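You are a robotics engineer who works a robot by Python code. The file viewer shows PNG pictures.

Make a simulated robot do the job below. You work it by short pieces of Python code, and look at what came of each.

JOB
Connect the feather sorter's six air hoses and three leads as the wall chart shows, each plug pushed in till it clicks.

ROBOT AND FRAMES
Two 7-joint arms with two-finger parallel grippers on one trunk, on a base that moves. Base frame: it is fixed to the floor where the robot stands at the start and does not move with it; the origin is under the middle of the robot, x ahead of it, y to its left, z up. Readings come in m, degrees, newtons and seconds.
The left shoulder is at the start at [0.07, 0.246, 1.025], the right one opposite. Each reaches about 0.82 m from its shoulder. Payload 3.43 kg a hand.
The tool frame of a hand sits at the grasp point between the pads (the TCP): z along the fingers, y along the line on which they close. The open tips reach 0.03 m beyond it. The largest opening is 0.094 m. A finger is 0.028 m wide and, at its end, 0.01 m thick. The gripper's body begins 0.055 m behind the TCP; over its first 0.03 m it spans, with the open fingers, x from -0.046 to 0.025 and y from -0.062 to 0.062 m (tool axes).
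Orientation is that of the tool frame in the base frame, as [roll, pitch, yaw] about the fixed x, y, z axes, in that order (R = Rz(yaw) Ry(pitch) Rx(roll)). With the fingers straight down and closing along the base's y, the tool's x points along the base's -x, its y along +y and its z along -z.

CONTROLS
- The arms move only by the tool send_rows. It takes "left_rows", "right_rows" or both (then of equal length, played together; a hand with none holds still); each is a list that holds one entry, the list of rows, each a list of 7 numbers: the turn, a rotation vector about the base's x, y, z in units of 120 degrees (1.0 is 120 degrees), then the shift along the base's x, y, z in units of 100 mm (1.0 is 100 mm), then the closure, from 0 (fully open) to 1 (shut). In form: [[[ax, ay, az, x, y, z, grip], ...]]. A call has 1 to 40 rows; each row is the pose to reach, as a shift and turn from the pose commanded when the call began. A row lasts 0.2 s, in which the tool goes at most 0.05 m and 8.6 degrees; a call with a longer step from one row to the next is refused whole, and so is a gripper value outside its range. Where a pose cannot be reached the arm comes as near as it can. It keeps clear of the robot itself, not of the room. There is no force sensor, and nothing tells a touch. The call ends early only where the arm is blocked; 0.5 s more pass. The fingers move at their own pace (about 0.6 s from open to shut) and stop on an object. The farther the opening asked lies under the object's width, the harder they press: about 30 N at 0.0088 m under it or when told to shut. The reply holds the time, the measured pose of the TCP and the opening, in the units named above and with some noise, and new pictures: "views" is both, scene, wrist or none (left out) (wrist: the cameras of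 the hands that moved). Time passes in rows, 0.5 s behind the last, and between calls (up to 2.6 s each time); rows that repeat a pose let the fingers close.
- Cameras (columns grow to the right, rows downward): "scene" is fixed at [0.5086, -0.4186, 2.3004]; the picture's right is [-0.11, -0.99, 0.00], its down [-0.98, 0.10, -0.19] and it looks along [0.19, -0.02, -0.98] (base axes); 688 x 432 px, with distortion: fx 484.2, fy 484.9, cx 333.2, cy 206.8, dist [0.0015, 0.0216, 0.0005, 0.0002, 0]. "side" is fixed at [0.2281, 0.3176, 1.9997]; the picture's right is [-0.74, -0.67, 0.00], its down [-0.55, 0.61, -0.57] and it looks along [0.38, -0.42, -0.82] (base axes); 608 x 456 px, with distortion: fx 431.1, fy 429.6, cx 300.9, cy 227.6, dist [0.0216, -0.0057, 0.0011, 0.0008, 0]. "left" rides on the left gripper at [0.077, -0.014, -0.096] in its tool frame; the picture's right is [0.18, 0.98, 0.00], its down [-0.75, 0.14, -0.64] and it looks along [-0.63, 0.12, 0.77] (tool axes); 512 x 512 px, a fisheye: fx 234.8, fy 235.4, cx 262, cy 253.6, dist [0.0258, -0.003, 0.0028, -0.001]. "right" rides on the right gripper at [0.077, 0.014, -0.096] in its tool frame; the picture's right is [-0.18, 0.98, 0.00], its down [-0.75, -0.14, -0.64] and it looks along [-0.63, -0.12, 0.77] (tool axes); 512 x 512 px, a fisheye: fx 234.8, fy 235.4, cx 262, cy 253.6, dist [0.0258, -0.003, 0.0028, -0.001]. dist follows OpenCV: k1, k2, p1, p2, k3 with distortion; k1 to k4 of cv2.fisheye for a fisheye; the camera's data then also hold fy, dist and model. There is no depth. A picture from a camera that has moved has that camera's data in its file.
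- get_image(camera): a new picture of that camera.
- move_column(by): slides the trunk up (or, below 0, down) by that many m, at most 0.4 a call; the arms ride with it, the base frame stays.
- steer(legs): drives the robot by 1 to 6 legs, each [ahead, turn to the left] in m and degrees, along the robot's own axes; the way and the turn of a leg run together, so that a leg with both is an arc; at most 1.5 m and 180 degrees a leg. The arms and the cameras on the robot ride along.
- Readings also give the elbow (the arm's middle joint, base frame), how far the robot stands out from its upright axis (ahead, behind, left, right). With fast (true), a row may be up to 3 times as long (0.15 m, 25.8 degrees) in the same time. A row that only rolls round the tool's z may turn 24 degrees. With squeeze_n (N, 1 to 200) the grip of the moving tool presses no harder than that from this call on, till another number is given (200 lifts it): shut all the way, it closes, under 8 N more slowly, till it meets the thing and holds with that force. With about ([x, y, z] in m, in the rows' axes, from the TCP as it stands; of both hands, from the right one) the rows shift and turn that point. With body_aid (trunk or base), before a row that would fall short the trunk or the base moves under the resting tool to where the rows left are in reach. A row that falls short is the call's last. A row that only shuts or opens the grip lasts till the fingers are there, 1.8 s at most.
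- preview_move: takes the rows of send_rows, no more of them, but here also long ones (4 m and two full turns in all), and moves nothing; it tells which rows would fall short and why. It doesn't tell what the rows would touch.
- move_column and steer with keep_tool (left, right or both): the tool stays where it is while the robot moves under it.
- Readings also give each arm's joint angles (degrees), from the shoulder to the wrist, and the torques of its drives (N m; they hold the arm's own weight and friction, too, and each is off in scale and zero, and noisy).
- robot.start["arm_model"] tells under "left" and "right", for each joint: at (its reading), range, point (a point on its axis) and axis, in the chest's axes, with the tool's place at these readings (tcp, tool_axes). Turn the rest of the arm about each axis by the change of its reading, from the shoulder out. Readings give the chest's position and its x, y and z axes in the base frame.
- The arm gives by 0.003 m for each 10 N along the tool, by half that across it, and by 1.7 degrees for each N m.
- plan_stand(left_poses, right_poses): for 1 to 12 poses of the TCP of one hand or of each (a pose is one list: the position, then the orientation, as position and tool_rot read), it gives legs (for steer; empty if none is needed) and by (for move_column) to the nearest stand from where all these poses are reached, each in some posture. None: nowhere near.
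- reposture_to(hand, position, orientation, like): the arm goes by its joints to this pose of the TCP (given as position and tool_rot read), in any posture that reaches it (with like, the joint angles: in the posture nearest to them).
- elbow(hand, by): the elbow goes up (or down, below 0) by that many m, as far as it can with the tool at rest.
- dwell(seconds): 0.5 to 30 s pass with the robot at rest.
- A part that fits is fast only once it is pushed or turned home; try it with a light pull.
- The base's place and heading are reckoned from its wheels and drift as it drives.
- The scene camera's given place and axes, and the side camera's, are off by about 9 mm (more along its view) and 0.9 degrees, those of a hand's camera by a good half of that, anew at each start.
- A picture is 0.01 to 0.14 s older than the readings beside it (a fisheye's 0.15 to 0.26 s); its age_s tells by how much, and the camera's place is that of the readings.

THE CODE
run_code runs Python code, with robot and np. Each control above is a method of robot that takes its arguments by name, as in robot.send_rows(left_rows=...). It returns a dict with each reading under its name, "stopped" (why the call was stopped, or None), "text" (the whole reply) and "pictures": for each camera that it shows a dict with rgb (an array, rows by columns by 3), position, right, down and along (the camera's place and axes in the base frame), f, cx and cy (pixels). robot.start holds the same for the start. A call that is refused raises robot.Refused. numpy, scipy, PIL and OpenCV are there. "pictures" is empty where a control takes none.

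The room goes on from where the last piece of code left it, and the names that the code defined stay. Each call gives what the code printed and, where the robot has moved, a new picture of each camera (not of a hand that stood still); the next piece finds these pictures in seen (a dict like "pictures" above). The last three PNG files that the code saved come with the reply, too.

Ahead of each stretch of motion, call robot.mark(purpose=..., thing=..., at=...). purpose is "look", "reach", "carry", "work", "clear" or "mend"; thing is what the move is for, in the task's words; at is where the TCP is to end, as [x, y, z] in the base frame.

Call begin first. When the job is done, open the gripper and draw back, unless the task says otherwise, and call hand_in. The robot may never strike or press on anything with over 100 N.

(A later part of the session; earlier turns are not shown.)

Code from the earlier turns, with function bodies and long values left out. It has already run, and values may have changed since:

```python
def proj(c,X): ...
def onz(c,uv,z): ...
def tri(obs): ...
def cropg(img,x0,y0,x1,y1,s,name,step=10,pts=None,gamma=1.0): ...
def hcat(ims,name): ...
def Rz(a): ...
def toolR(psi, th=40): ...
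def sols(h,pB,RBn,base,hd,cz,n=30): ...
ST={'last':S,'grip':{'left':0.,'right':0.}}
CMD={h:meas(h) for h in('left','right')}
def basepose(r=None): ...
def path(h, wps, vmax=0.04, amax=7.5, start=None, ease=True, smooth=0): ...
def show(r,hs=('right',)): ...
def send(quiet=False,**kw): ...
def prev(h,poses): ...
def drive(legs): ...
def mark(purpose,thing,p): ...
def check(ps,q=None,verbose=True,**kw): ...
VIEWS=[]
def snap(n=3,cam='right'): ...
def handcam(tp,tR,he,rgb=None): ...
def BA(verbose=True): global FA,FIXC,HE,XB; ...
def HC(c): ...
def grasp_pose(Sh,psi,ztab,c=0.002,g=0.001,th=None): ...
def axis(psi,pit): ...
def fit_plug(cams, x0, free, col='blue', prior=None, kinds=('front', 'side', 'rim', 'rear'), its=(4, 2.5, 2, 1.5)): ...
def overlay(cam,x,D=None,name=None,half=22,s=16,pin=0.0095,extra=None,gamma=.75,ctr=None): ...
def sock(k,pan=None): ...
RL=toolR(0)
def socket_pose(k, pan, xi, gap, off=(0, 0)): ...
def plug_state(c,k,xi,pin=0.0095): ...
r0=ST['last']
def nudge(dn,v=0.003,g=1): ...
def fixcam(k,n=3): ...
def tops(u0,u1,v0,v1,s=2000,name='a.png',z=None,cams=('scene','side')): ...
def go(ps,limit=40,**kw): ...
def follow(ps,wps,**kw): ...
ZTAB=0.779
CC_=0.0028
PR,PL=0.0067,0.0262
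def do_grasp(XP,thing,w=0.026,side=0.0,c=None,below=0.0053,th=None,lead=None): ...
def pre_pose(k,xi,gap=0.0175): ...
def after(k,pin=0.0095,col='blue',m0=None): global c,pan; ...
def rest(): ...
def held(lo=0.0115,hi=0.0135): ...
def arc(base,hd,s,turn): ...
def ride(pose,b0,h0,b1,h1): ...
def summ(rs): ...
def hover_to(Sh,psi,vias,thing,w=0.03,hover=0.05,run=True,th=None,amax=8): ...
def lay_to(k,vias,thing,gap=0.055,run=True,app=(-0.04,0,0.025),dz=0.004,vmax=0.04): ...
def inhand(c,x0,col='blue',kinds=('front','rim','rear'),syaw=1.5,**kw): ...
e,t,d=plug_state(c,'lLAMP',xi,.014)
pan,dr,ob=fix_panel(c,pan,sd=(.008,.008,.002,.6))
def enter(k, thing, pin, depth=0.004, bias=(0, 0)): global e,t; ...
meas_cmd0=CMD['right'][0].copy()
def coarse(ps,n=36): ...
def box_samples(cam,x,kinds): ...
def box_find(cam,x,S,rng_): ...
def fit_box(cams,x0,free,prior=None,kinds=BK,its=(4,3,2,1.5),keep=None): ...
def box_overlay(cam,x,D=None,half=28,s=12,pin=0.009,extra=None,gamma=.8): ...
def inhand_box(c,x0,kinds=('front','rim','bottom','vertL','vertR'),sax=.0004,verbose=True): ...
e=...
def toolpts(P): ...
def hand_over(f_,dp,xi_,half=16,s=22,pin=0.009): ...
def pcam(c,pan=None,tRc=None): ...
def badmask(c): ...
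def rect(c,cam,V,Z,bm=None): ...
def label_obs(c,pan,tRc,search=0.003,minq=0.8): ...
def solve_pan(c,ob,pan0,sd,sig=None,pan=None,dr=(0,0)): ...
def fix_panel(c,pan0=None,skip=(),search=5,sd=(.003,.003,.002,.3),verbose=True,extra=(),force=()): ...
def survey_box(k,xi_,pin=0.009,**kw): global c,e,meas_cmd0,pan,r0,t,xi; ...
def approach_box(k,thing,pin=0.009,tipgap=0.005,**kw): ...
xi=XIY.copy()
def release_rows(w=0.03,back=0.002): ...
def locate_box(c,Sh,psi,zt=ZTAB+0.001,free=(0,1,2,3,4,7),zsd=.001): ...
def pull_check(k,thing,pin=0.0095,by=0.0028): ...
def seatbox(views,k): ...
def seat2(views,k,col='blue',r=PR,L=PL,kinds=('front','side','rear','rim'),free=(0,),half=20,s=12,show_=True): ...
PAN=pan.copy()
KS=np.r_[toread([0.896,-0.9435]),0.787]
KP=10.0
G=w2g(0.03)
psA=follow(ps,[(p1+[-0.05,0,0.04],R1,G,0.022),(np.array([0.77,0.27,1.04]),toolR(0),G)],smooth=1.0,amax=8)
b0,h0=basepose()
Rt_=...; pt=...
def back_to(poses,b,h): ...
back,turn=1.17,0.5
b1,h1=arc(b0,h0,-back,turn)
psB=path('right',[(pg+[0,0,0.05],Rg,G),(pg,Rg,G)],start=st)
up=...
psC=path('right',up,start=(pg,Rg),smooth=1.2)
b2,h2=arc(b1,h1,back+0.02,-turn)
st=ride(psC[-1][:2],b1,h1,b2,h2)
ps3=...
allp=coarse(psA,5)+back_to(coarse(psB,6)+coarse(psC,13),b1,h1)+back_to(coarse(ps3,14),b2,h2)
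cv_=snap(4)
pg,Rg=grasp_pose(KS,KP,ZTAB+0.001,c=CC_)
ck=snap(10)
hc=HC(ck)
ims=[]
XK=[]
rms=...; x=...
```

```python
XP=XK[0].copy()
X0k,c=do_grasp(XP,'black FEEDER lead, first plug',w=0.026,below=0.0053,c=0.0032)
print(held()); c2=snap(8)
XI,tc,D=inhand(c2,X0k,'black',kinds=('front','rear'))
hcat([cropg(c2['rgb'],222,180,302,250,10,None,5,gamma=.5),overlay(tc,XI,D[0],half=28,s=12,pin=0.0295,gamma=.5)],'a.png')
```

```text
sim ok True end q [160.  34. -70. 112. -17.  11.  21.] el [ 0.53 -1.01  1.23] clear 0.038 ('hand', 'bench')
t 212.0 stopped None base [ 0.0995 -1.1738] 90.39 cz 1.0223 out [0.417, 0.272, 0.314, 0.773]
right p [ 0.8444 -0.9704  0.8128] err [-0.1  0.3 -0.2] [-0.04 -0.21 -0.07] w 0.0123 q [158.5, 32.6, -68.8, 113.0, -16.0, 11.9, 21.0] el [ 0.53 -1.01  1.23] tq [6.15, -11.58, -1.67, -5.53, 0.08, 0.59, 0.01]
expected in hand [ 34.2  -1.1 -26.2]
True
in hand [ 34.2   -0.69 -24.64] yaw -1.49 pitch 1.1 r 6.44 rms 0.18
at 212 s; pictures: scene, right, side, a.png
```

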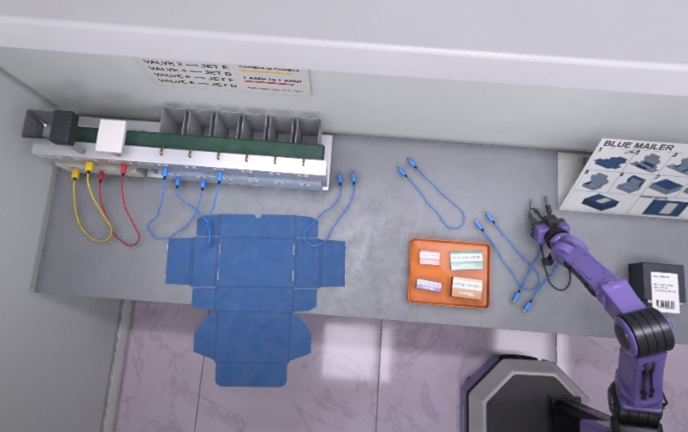

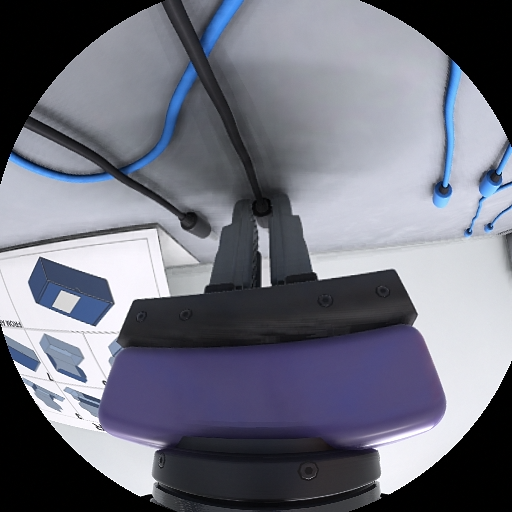

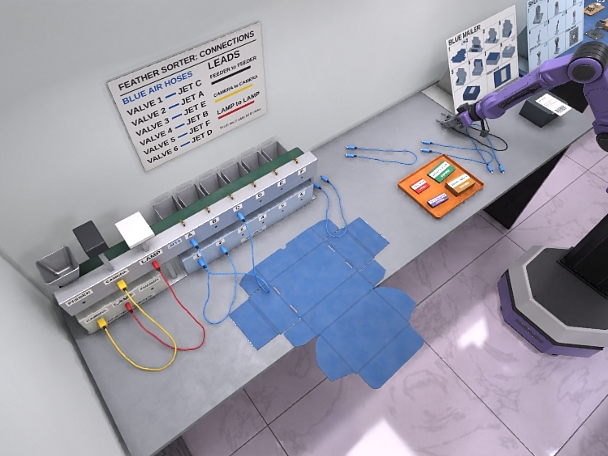

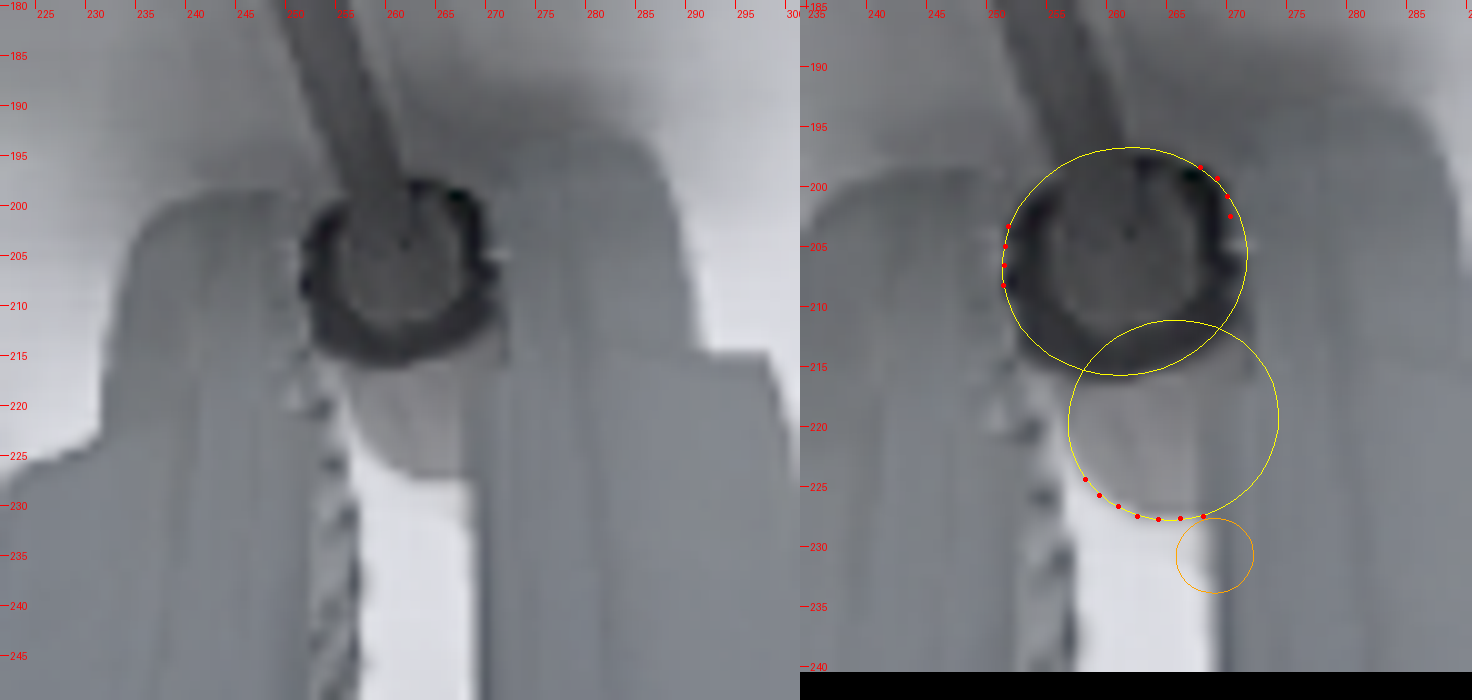

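```python
h1_,h2_=HC(ck),HC(c2)
x,rms,D=fit_plug([h1_,h2_],XK[1],[0,1,2,3,5,6],'black',its=(5,4,3,2,1.5)); print(x.round(4),round(rms,2),'table',x[2]-x[5]); ims=[overlay(h2_,x,D[1],half=25,s=12,pin=0.03,gamma=.6)]
xb,rms,D=fit_plug([h1_,h2_],[0.8521,-0.8228,0.7866,39,0,PR,PL],[0,1,2,3,5,6],'blue',its=(5,4,3,2,1.5)); print(xb.round(4),round(rms,2),'table',xb[2]-xb[5]); ims.append(overlay(h2_,xb,D[1],half=25,s=12))
x,rms,D=fit_plug([h1_,h2_],XK[0],[0,1,2,3,5,6],'black',kinds=('front','rim'),its=(5,4,3,2,1.5)); print(x.round(4),round(rms,2),'table',x[2]-x[5]); ims.append(overlay(h2_,x,D[1],half=25,s=12,pin=0.03,gamma=.6))
print('in hand',(RL@((x[:3]-c2['tp'])@c2['tR'])*1e3).round(2))
hcat(ims,'a.png')
```

```text
[ 0.8878 -1.0124  0.7883 13.0469  0.      0.0065  0.0248] 0.27 table 0.7818496325825292
[ 0.8489 -0.8258  0.789  39.1435  0.      0.0064  0.0257] 0.4 table 0.7826136045608281
[ 0.874  -0.9652  0.7892 10.4014  0.      0.0066  0.0249] 0.26 table 0.7825683143528169
in hand [ 29.97  -0.35 -23.6 ]
at 212 s; pictures: a.png
```

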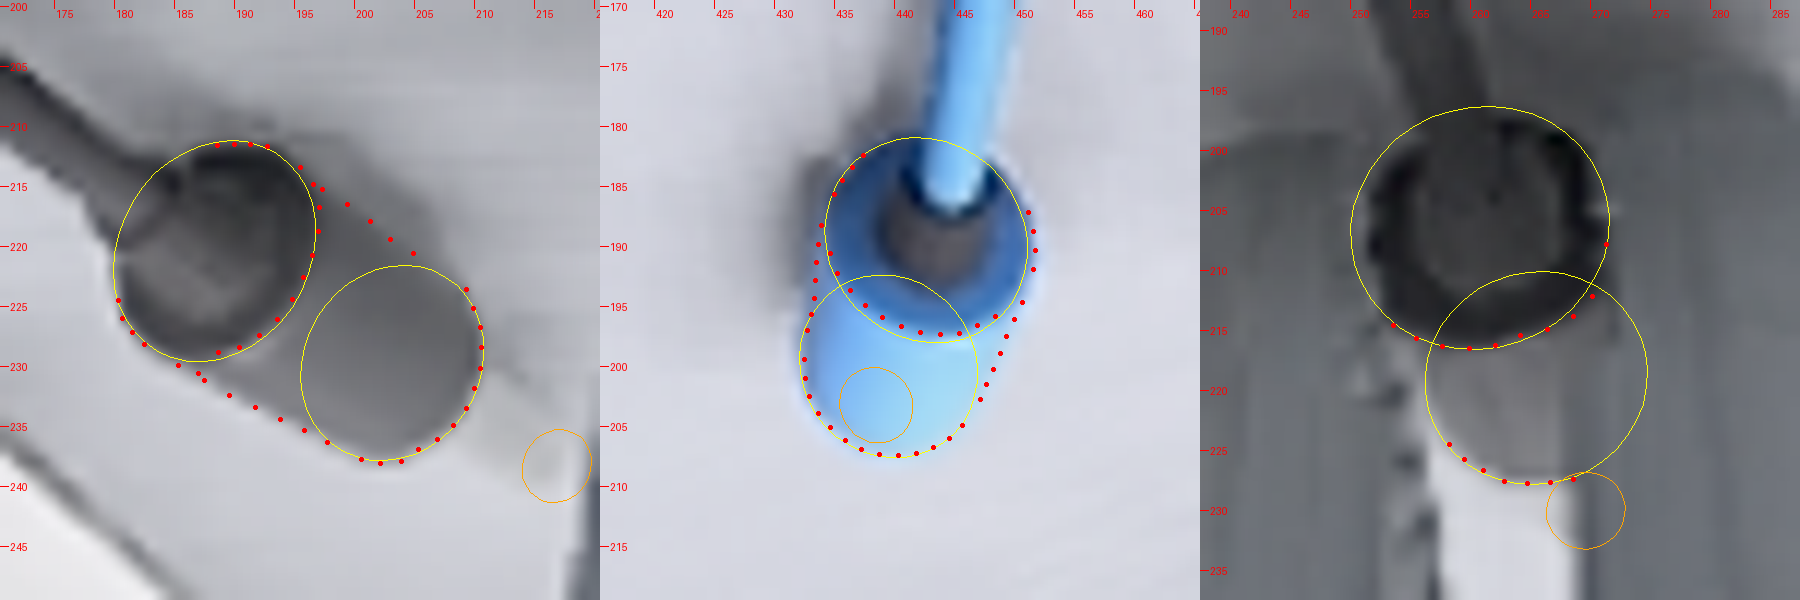

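```python
X0k=np.array([0.034,0,-0.0247,0,0,0.0065,0.0252])
p0,R0=CMD['right']; b1,h1=basepose()
up=[(p0+[-0.005,0,0.04],R0,1,0.025),(np.array([0.79,-0.975,1.05]),toolR(15,45),1),(np.array([0.76,-0.965,1.33]),toolR(35,58),1),(np.array([0.64,b1[1]+0.26,1.425]),toolR(60,62),1)]
psC=path('right',up,smooth=1.2); rs=check(psC); summ(rs)
b2,h2=arc(b1,h1,1.21,-0.4); st=ride(psC[-1][:2],b1,h1,b2,h2); print(b2,st[0])
pt,Rt_=pre_pose('uFEEDER',X0k,0.0)
ps3=path('right',[(np.array([0.62,0.23,1.28]),toolR(55,52),1),(np.array([0.66,0.44,1.08]),toolR(25,40),1),(pt+[-0.11,0,0.015],Rt_,1),(pt,Rt_,1)],start=st,smooth=1.5)
if prev('right',coarse(psC,20)+back_to(coarse(ps3,19),b2,h2)) and prev('right',psC):
    mark('carry','black FEEDER lead',psC[-1][0]); go(psC,quiet=True); rest(); show(ST['last']); c=snap(6)
    XI,tc,D=inhand(c,X0k,'black',kinds=('front','rear','rim')); overlay(tc,XI,D[0],'b.png',half=28,s=12,pin=0.0295,gamma=.6)
```

```text
sim ok True end q [ 167.  -16. -102.   73. -149.  105.   98.] el [ 0.3  -1.04  1.3 ] clear 0.051 ('hand', 'bench')
    min [ 154.  -16. -102.   73. -150.    3.   21.] max [167.  32. -70. 121. -17. 105. 121.]
[0.0955 0.0362] [0.6377 0.2924 1.425 ]
preview 38 every row is in reach
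preview 19 every row is in reach
t 219.2 stopped None base [ 0.0995 -1.1738] 90.39 cz 1.0227 out [0.417, 0.272, 0.314, 0.565]
right p [ 0.6384 -0.9128  1.4227] err [-1.6  1.  -2.3] [-0.07 -0.12 -0.37] w 0.0123 q [153.7, -12.2, -120.9, 74.8, -139.9, 121.3, 86.5] el [ 0.32 -0.99  1.29] tq [5.14, -2.79, -2.48, -5.7, 0.73, 0.15, 0.0]
in hand [ 34.    -0.47 -24.56] yaw -1.2 pitch 0.18 r 6.46 rms 0.24
at 223 s; pictures: scene, right, side, b.png
```

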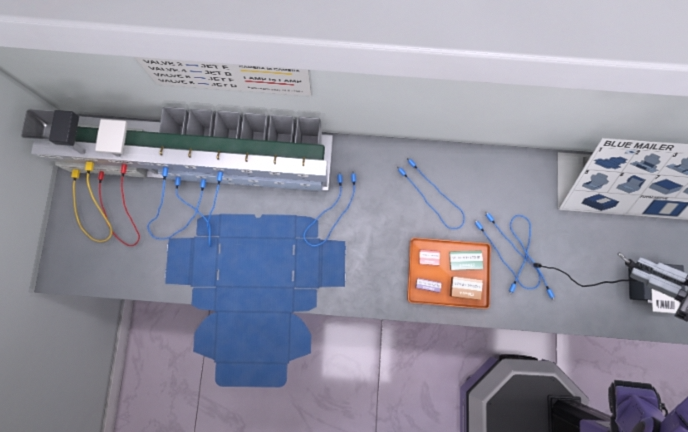

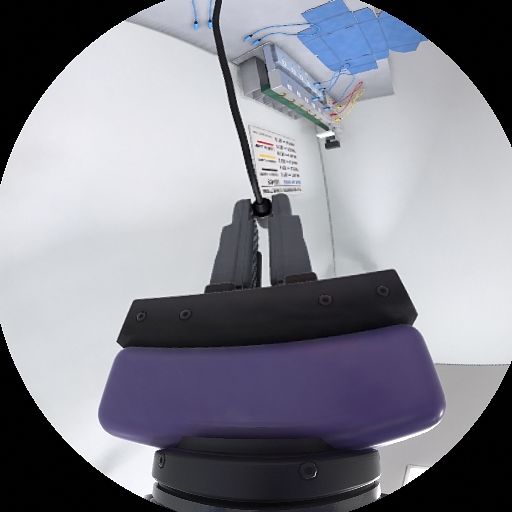

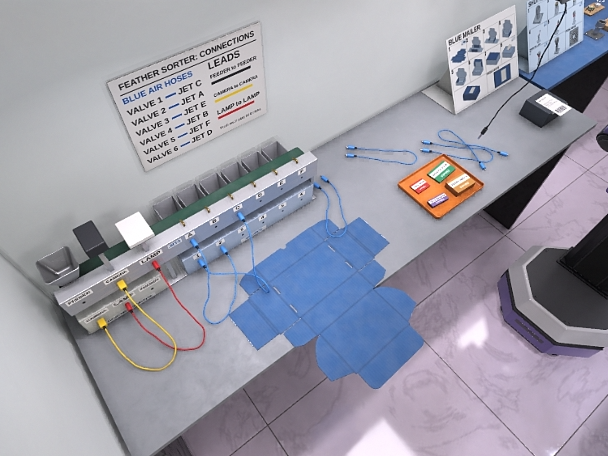

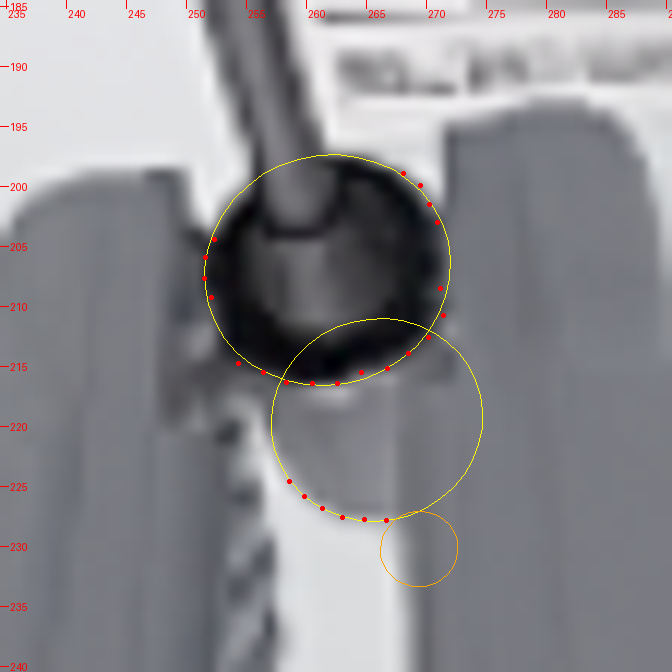

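```python
ims=[];fs_={k:fixcam(k,6) for k in('side','scene')}
hcat([cropg(fs_['side']['rgb'],455,105,515,165,10,None,5),cropg(fs_['scene']['rgb'],505,235,565,295,10,None,5)],'a.png')
print(tri([(fs_['side'],(484,131)),(fs_['scene'],(538,265))]))
```

```text
(array([ 0.7047, -0.9167,  0.893 ]), [array([0.2, 0. ]), array([-0.1, -0.2])])
at 233 s; pictures: a.png
```

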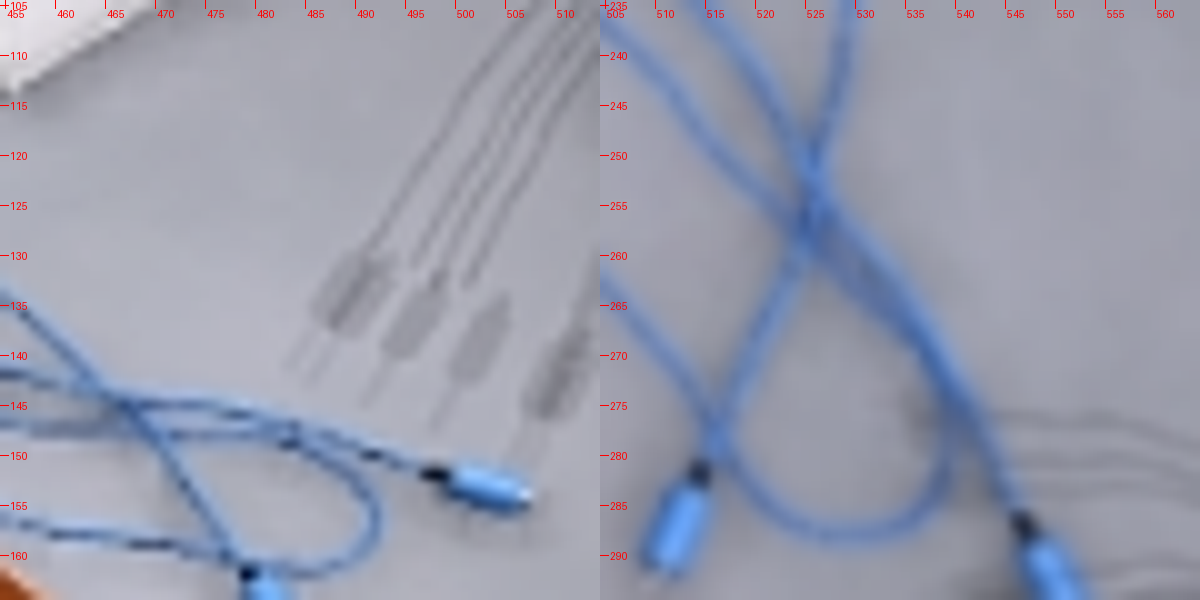

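```python
XI=np.array([0.034,-0.0005,-0.0246,-0.3,0.2,0.0065,0.0252])
mark('carry','black FEEDER lead',[0.635,0.29,1.425]); drive([[1.20,-0.4]])
ok=lay_to('uFEEDER',[([0.62,0.235,1.285],55,52),([0.665,0.43,1.09],25,40)],'black FEEDER lead, first plug to upper FEEDER socket',gap=0.072,app=(-0.04,0,0.02),dz=0.002)
def survey_fix(k,xi_,pin,col,**kw):
    global pan,xi,c,e,t,r0,meas_cmd0
    meas_cmd0=CMD['right'][0].copy(); c=snap(); r0=ST['last']
    pan,dr,ob=fix_panel(c,skip=(k,),**kw); xf,tc,D=inhand(c,xi_,col); xi=xi_.copy(); e,t,d=plug_state(c,k,xi,pin)
    a=overlay(tc,xi,None,half=28,s=11,pin=pin,extra=proj(handcam(c['tp'],c['tRc'],HE),sock(k,pan)),gamma=.6)
    hcat([cropg(c['rgb'],20,90,500,330,2.5,None,20,pts=[o[2] for o in ob]),a],'a.png')
if ok: survey_fix('uFEEDER',XI,0.0295,'black',search=13,sd=(.008,.008,.002,.6))
```

```text
t 239.4 stopped None base [0.1137 0.0401] 88.09 cz 1.0229 out [0.418, 0.272, 0.314, 0.565]
right p [0.6612 0.2788 1.4233] err [0. 0. 0.] [0. 0. 0.] w 0.012 q [153.7, -12.2, -120.9, 74.8, -139.9, 121.3, 86.5] el [0.34 0.21 1.29] tq [5.66, -2.98, -2.12, -5.53, 0.75, 0.13, -0.02]
sim ok True end q [  67.   25. -140.   64.  -87.  108.  169.] el [0.51 0.34 0.95] clear 0.031 ('hand', 'lamp')
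    min [  61.  -20. -143.   64. -150.  108.   65.] max [ 153.   25. -121.  118.  -87.  130.  169.]
preview 20 every row is in reach
t 245.6 stopped None base [0.1137 0.0397] 88.19 cz 1.0245 out [0.529, 0.272, 0.315, 0.701]
right p [0.8065 0.4885 0.9713] err [ 2.1 -2.8 -0.4] [-0.08  0.1   0.26] w 0.0124 q [69.0, 5.5, -130.9, 81.1, -103.0, 105.6, 163.3] el [0.42 0.37 0.94] tq [16.94, 3.07, -6.43, 4.52, -0.15, -0.44, -0.02]
pan [ 0.9105  0.1641  0.8285 -1.4789] dr [-0.09 -0.02] 11 rms 0.03 ['tlFEEDER0', 'tlFEEDER1', 'tlLAMP0', 'tlLAMP1', 'tlLAMP2', 'tlCAMERA0', 'tuLAMP0', 'tuLAMP1', 'tuLAMP2', 'tuCAMERA2', 'lFEEDER']
in hand [ 34.     0.42 -23.52] yaw 0.87 pitch 3.35 r 6.51 rms 0.26
uFEEDER shoulder [-78.42   1.72   3.08] tip [-48.93   2.08   3.04] yaw/pitch [ 0.71 -0.07]
at 246 s; pictures: scene, right, left, side, a.png
```

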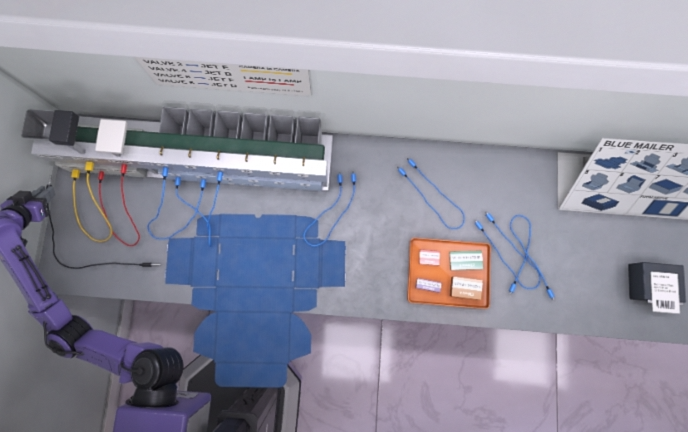

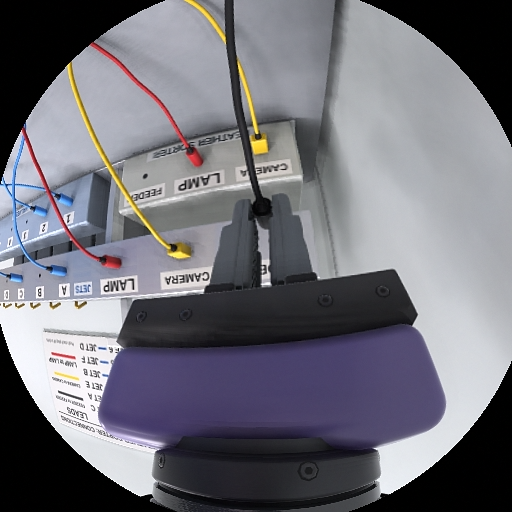

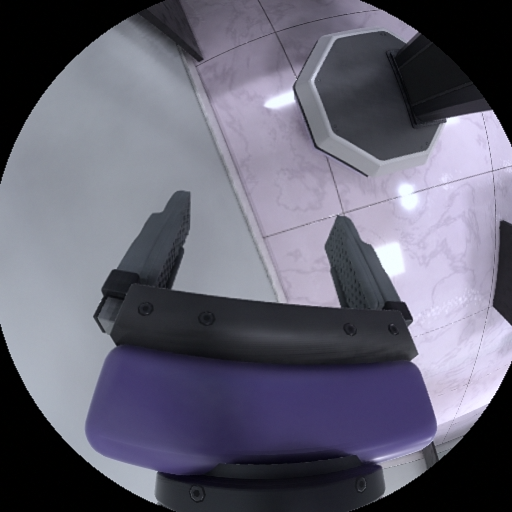

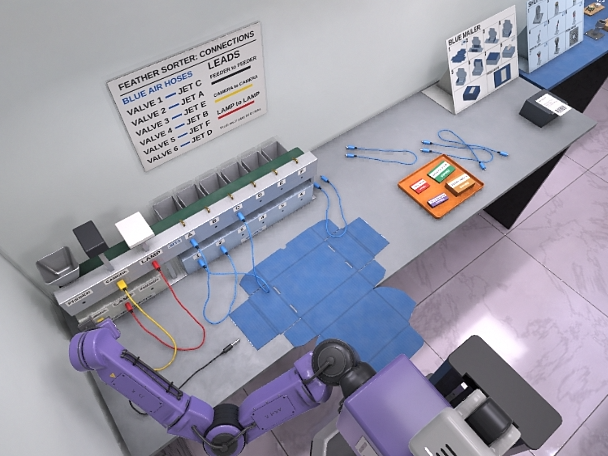

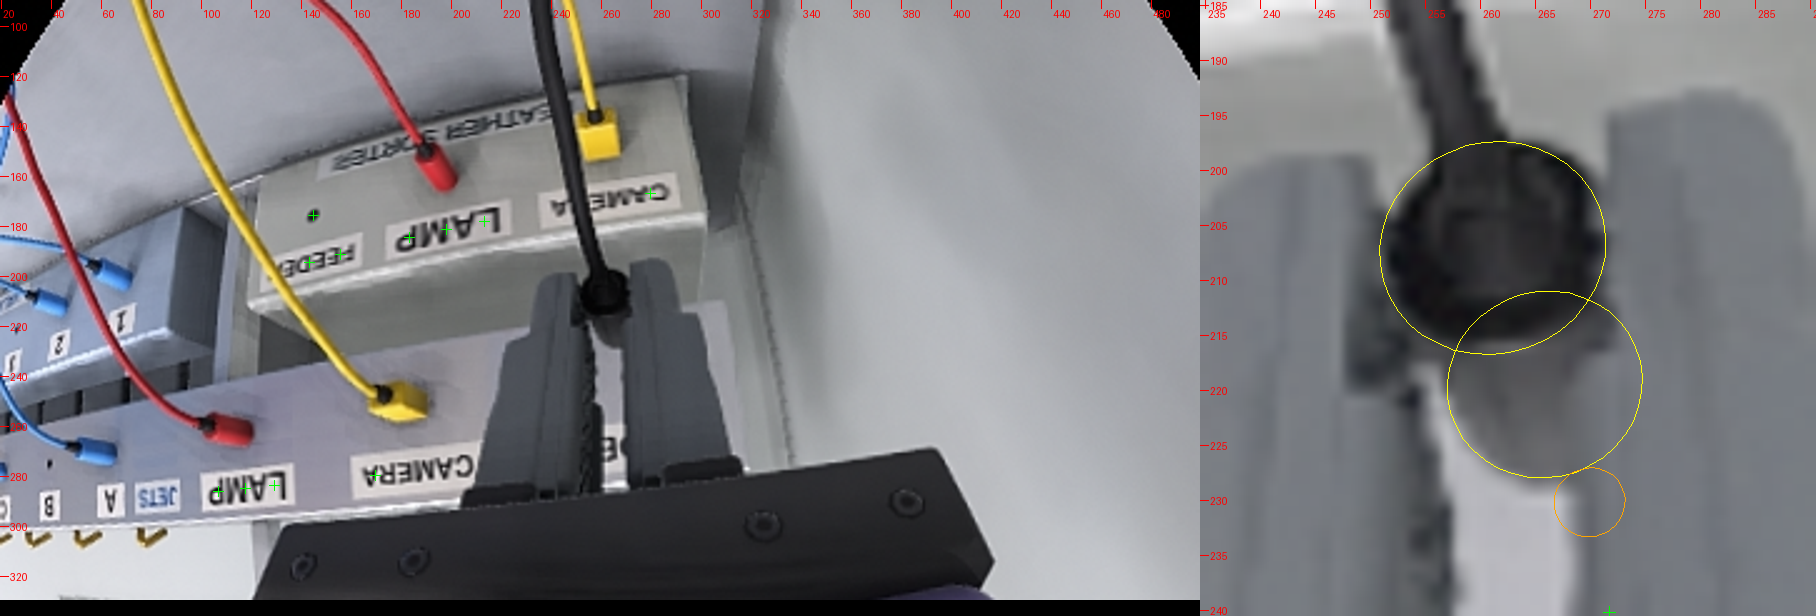

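```python
PAN=pan.copy(); c9=snap(12); fix_panel(c9,pan,skip=('uFEEDER',))
ims=[]
for v in(VIEWS[-3],c9):
    tc=handcam(np.zeros(3),RL,HE,v['rgb'])
    for kinds in(('front','rear'),('front','rear','rim'),('front','rear','rim','side')):
        x,rms,D=fit_plug([tc],[0.034,0,-0.024,0,2,0.0065,0.0252],[1,2,3,4],'black',kinds=kinds,its=(2.5,2,1.5)); print((x[:3]*1e3).round(2),x[3:5].round(2),round(rms,2),'tip',((x[:3]+0.0295*axis(x[3],x[4]))*1e3).round(2))
    ims.append(overlay(tc,x,D[0],half=22,s=16,pin=0.0295,gamma=.5))
hcat(ims,'a.png')
tops(0.25,0.95,-0.4,0.55,800,'b.png')
```

```text
pan [ 0.9104  0.1641  0.8284 -1.5109] dr [-0.07 -0.01] 11 rms 0.03 ['tlFEEDER0', 'tlFEEDER1', 'tlLAMP0', 'tlLAMP1', 'tlLAMP2', 'tlCAMERA0', 'tuLAMP0', 'tuLAMP1', 'tuLAMP2', 'tuCAMERA2', 'lFEEDER']
[ 34.    -0.51 -24.64] [-1.44 -0.16] 0.17 tip [ 63.49  -1.25 -24.72]
[ 34.    -0.48 -24.62] [-1.24  0.13] 0.24 tip [ 63.49  -1.11 -24.55]
[ 34.    -0.5  -24.66] [-1.06  0.04] 0.4 tip [ 63.49  -1.05 -24.63]
[ 34.     0.41 -23.5 ] [0.77 3.49] 0.17 tip [ 63.44   0.8  -21.71]
[ 34.     0.41 -23.51] [0.81 3.33] 0.27 tip [ 63.45   0.82 -21.8 ]
[ 34.     0.22 -23.59] [0.45 3.16] 0.35 tip [ 63.45   0.45 -21.96]
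at 246 s; pictures: a.png, b.png
```

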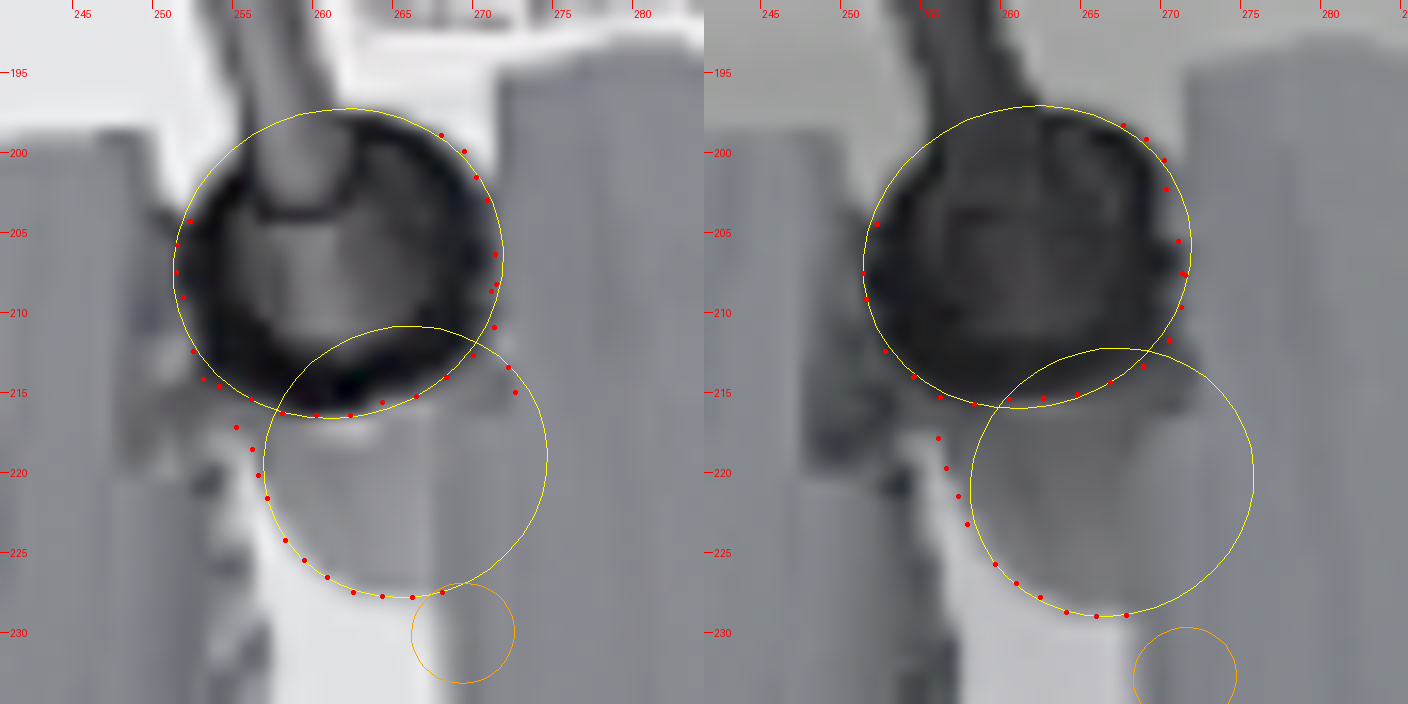

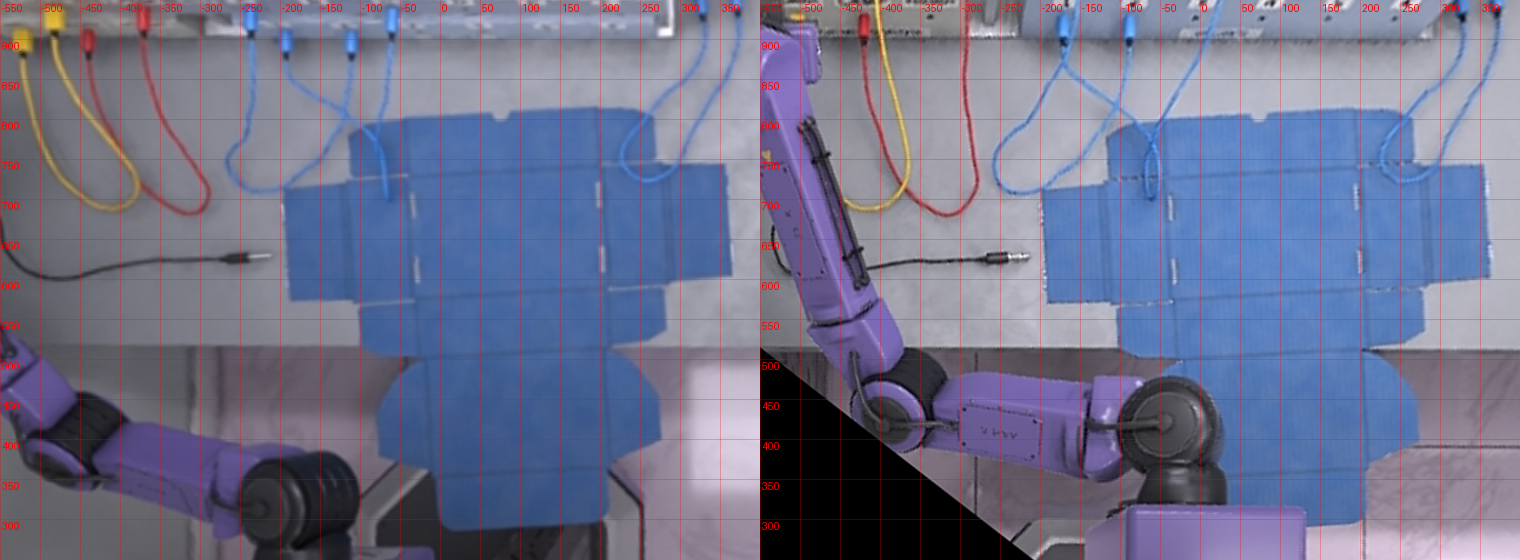

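```python
xi=np.array([0.034,-0.0001,-0.02355,-0.2,3.1,0.0065,0.0252]); c=c9; pan=c9['pan']; PAN=pan.copy()
def approach_fix(k,thing,pin,col,tipgap=0.005,run=True,**kw):
    pt,Rt_=socket_pose(k,pan,xi,pin+tipgap); pc=pt+(CMD['right'][0]-c['tp']); Rc=Rt_@c['tRc'].T@CMD['right'][1]
    n=Rz(pan[3])[:,0]
    ps=path('right',[(pc-n*0.012,Rc,1,0.016),(pc,Rc,1,0.008)],ease=False)
    if prev('right',follow(ps,[(pc+n*(pin+tipgap+0.01),Rc,1,0.005)],ease=False)) and run:
        mark('carry',thing,pt); r=send(right=ps,quiet=True); rest(); show(ST['last']); survey_fix(k,xi,pin,col,**kw)
approach_fix('uFEEDER','black FEEDER lead, first plug to upper FEEDER socket',0.0295,'black')
```

```text
preview 13 every row is in reach
t 247.7 stopped None base [0.1137 0.0397] 88.19 cz 1.0245 out [0.53, 0.272, 0.314, 0.744]
right p [0.8487 0.486  0.9706] err [-0.9 -2.5  1.5] [-0.15  0.09  0.07] w 0.0121 q [73.6, 13.5, -128.7, 69.8, -101.2, 104.3, 165.7] el [0.47 0.37 0.96] tq [16.37, 3.16, -6.34, 4.5, -0.11, -0.43, -0.02]
pan [ 0.9087  0.1636  0.8296 -1.6559] dr [0.01 0.01] 13 rms 0.03 ['tlFEEDER0', 'tlFEEDER1', 'tlFEEDER2', 'tlLAMP0', 'tlLAMP1', 'tlLAMP2', 'tlCAMERA0', 'tuLAMP0', 'tuLAMP1', 'tuLAMP2', 'tuCAMERA1', 'tuCAMERA2', 'lFEEDER']
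in hand [ 34.     0.17 -23.65] yaw 0.47 pitch 3.1 r 6.53 rms 0.28
uFEEDER shoulder [-36.67   0.49   0.65] tip [-7.17  0.46  0.65] yaw/pitch [-0.05 -0.01]
at 248 s; pictures: scene, right, side, a.png
```

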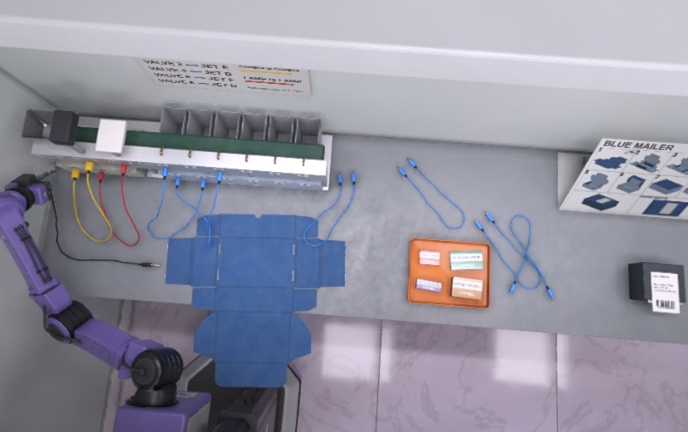

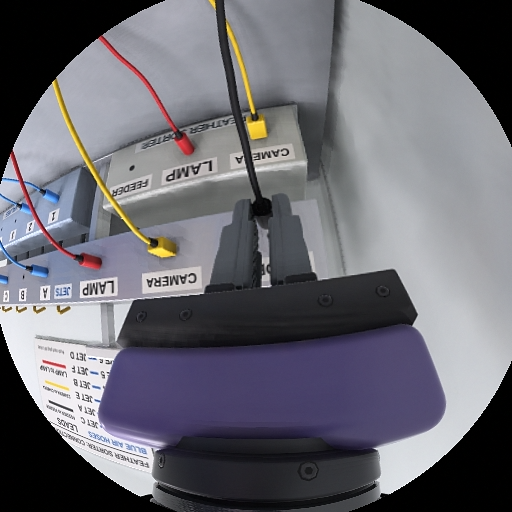

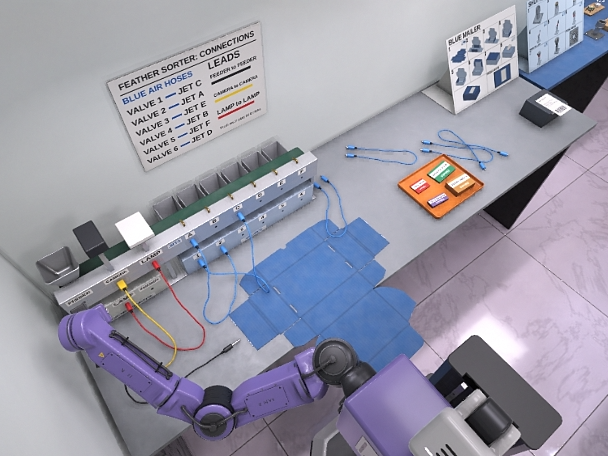

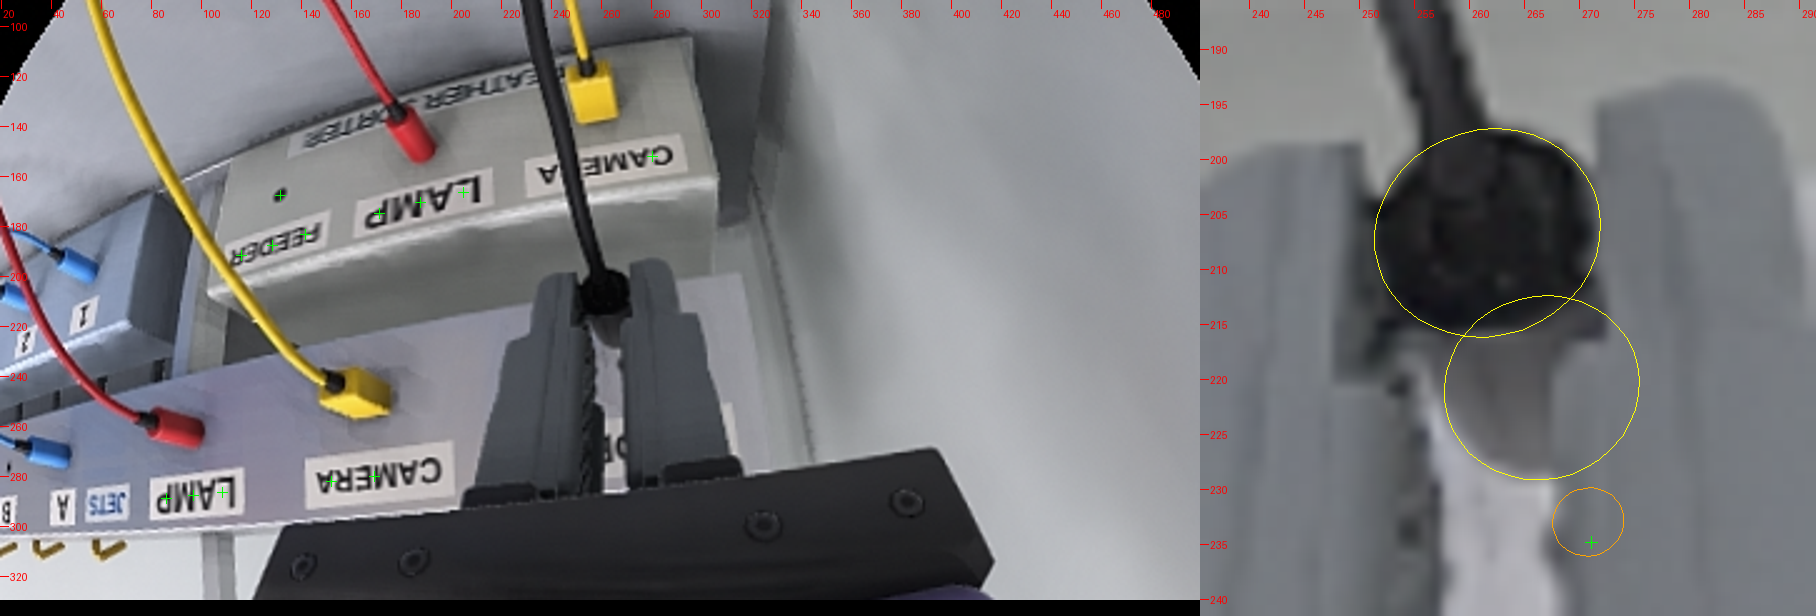

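```python
th_='black FEEDER lead, first plug'
ok=enter('uFEEDER',th_,0.0295,depth=0.006,bias=(0.0,0.0001)); print(ok)
e2=after('uFEEDER',0.0295); xf,tc,D=inhand(c,xi,'black'); overlay(tc,xi,None,'a.png',half=28,s=11,pin=.0295,gamma=.6)
```

```text
t 249.1 stopped None base [0.1137 0.0397] 88.19 cz 1.0245 out [0.529, 0.272, 0.315, 0.757]
right p [0.863  0.4848 0.9683] err [ 0.2 -2.9 -0.2] [-0.15 -0.01  0.27] w 0.0123 q [74.3, 15.7, -128.3, 66.8, -99.9, 102.7, 166.8] el [0.48 0.36 0.97] tq [16.01, 3.94, -5.25, 4.39, -0.17, -0.46, 0.05]
  asked 13.2 went 14.3 F [ 2.1 -0.4 -1.7]
True
  F [ 2.1 -0.4 -1.7] cmd-read along -1.1
uFEEDER shoulder [-25.89  -0.05   0.14] tip [ 3.61 -0.03  0.17] yaw/pitch [0.04 0.06]
in hand [ 34.    -0.17 -23.65] yaw -0.5 pitch 3.05 r 6.49 rms 0.33
at 249 s; pictures: scene, right, side, a.png
```

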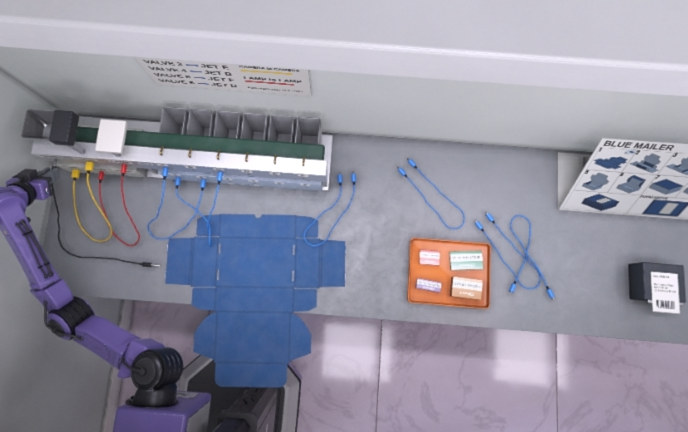

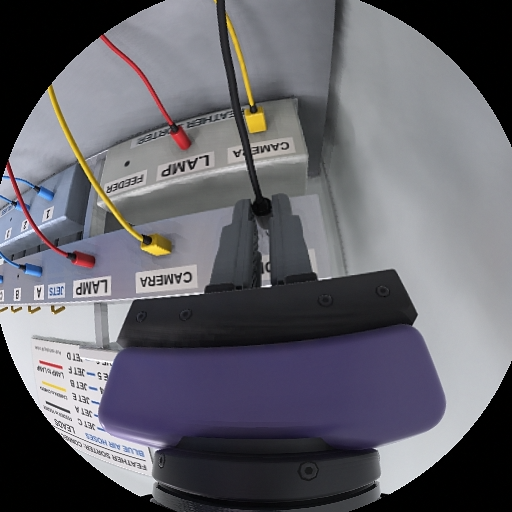

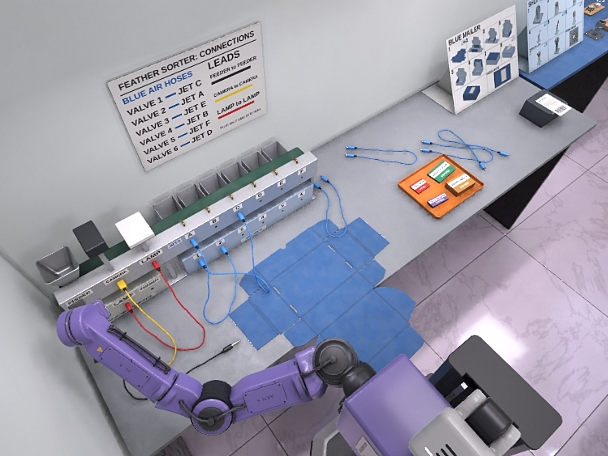

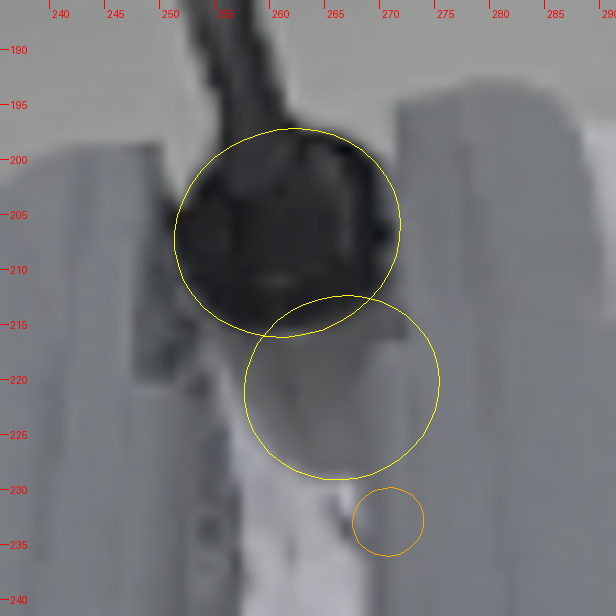

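```python
def push_home(k,thing,pin,dist,over=0.006):
    Rp=Rz(pan[3]); p0,R0=CMD['right']; n=Rp[:,0]; b=p0+n*(dist+over)
    wps=([(p0+n*(dist-0.005),R0,1,0.006)] if dist>0.008 else [])+[(b,R0,1,0.004)]
    mark('work','push '+thing+' home',b); r=send(right=path('right',wps,ease=False)); rest(); return after(k,pin)
e2=push_home('uFEEDER',th_,0.0295,0.0259)
xf,tc,D=inhand(c,xi,'black'); overlay(tc,xi,None,'a.png',half=28,s=11,pin=.0295,gamma=.6)
```

```text
t 250.7 stopped None base [0.1137 0.0397] 88.19 cz 1.024 out [0.531, 0.272, 0.319, 0.78]
right p [0.8856 0.4861 0.9701] err [-9.  -0.7  1.6] [-0.18  1.59 -0.28] w 0.0124 q [77.9, 21.6, -128.1, 57.0, -99.0, 101.3, 169.9] el [0.5  0.35 0.99] tq [18.12, 9.86, -6.96, 7.12, -0.74, -4.23, -0.12]
  F [21.2  4.   4.2] cmd-read along 8.1
uFEEDER shoulder [-1.07  0.36  0.35] tip [28.43  0.16 -0.38] yaw/pitch [-0.38 -1.42]
in hand [ 34.     0.15 -23.42] yaw 0.53 pitch 3.96 r 6.58 rms 0.28
at 251 s; pictures: scene, right, side, a.png
```

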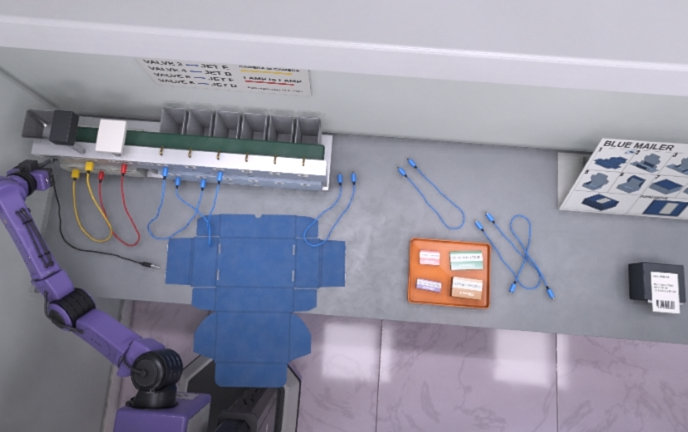

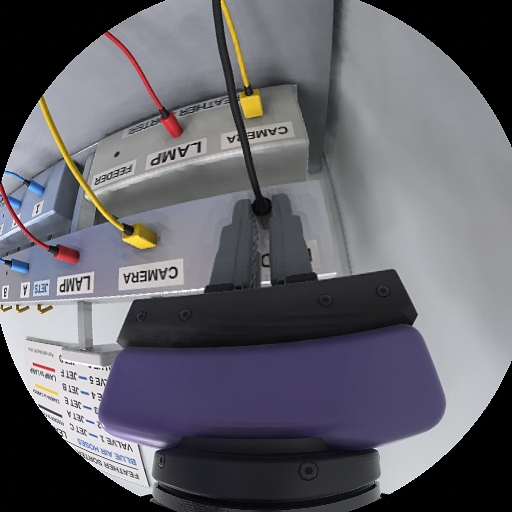

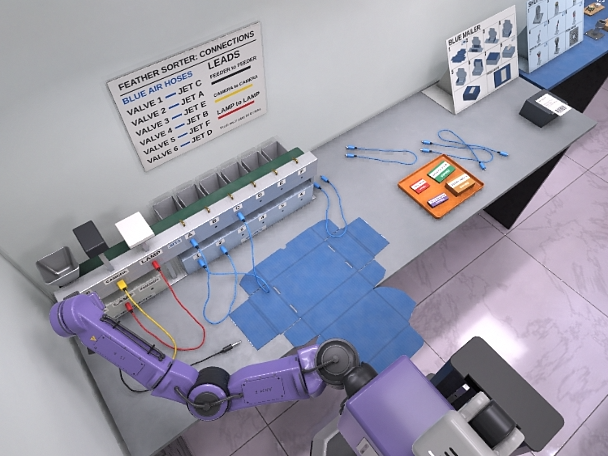

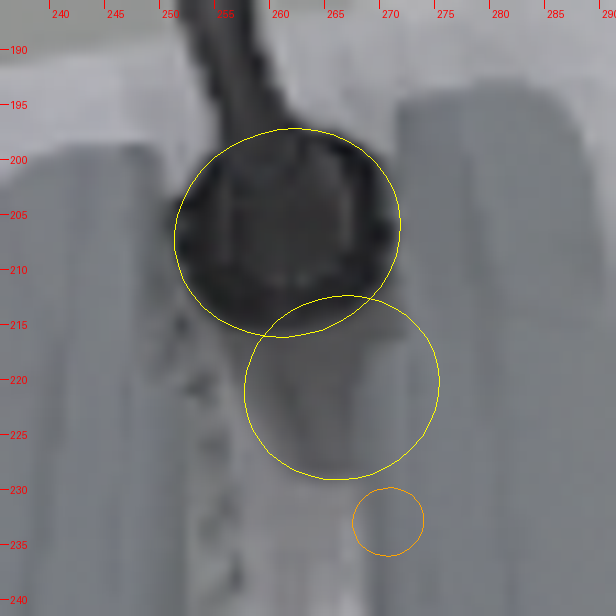

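```python
ps=nudge(0.003,v=0.003); mark('work','push '+th_+' home',ps[-1][0]); send(right=ps); e2=after('uFEEDER',0.0295)
xf,tc,D=inhand(c,xi,'black'); overlay(tc,xi,None,'a.png',half=28,s=11,pin=.0295,gamma=.6)
```

```text
t 251.8 stopped None base [0.1137 0.0397] 88.19 cz 1.0238 out [0.532, 0.272, 0.321, 0.78]
right p [0.8858 0.4862 0.9705] err [-11.9  -0.5   2. ] [-0.33  1.9  -0.4 ] w 0.0124 q [78.3, 22.1, -128.2, 55.8, -99.2, 101.6, 170.1] el [0.51 0.35 0.99] tq [19.37, 11.16, -8.01, 7.77, -0.69, -5.52, -0.17]
  F [29.9  7.9  6.6] cmd-read along 11.0
uFEEDER shoulder [-1.03  0.36  0.38] tip [28.46  0.16 -0.39] yaw/pitch [-0.39 -1.49]
in hand [ 34.    -0.31 -23.58] yaw -0.5 pitch 3.63 r 6.56 rms 0.37
at 252 s; pictures: scene, side, a.png
```

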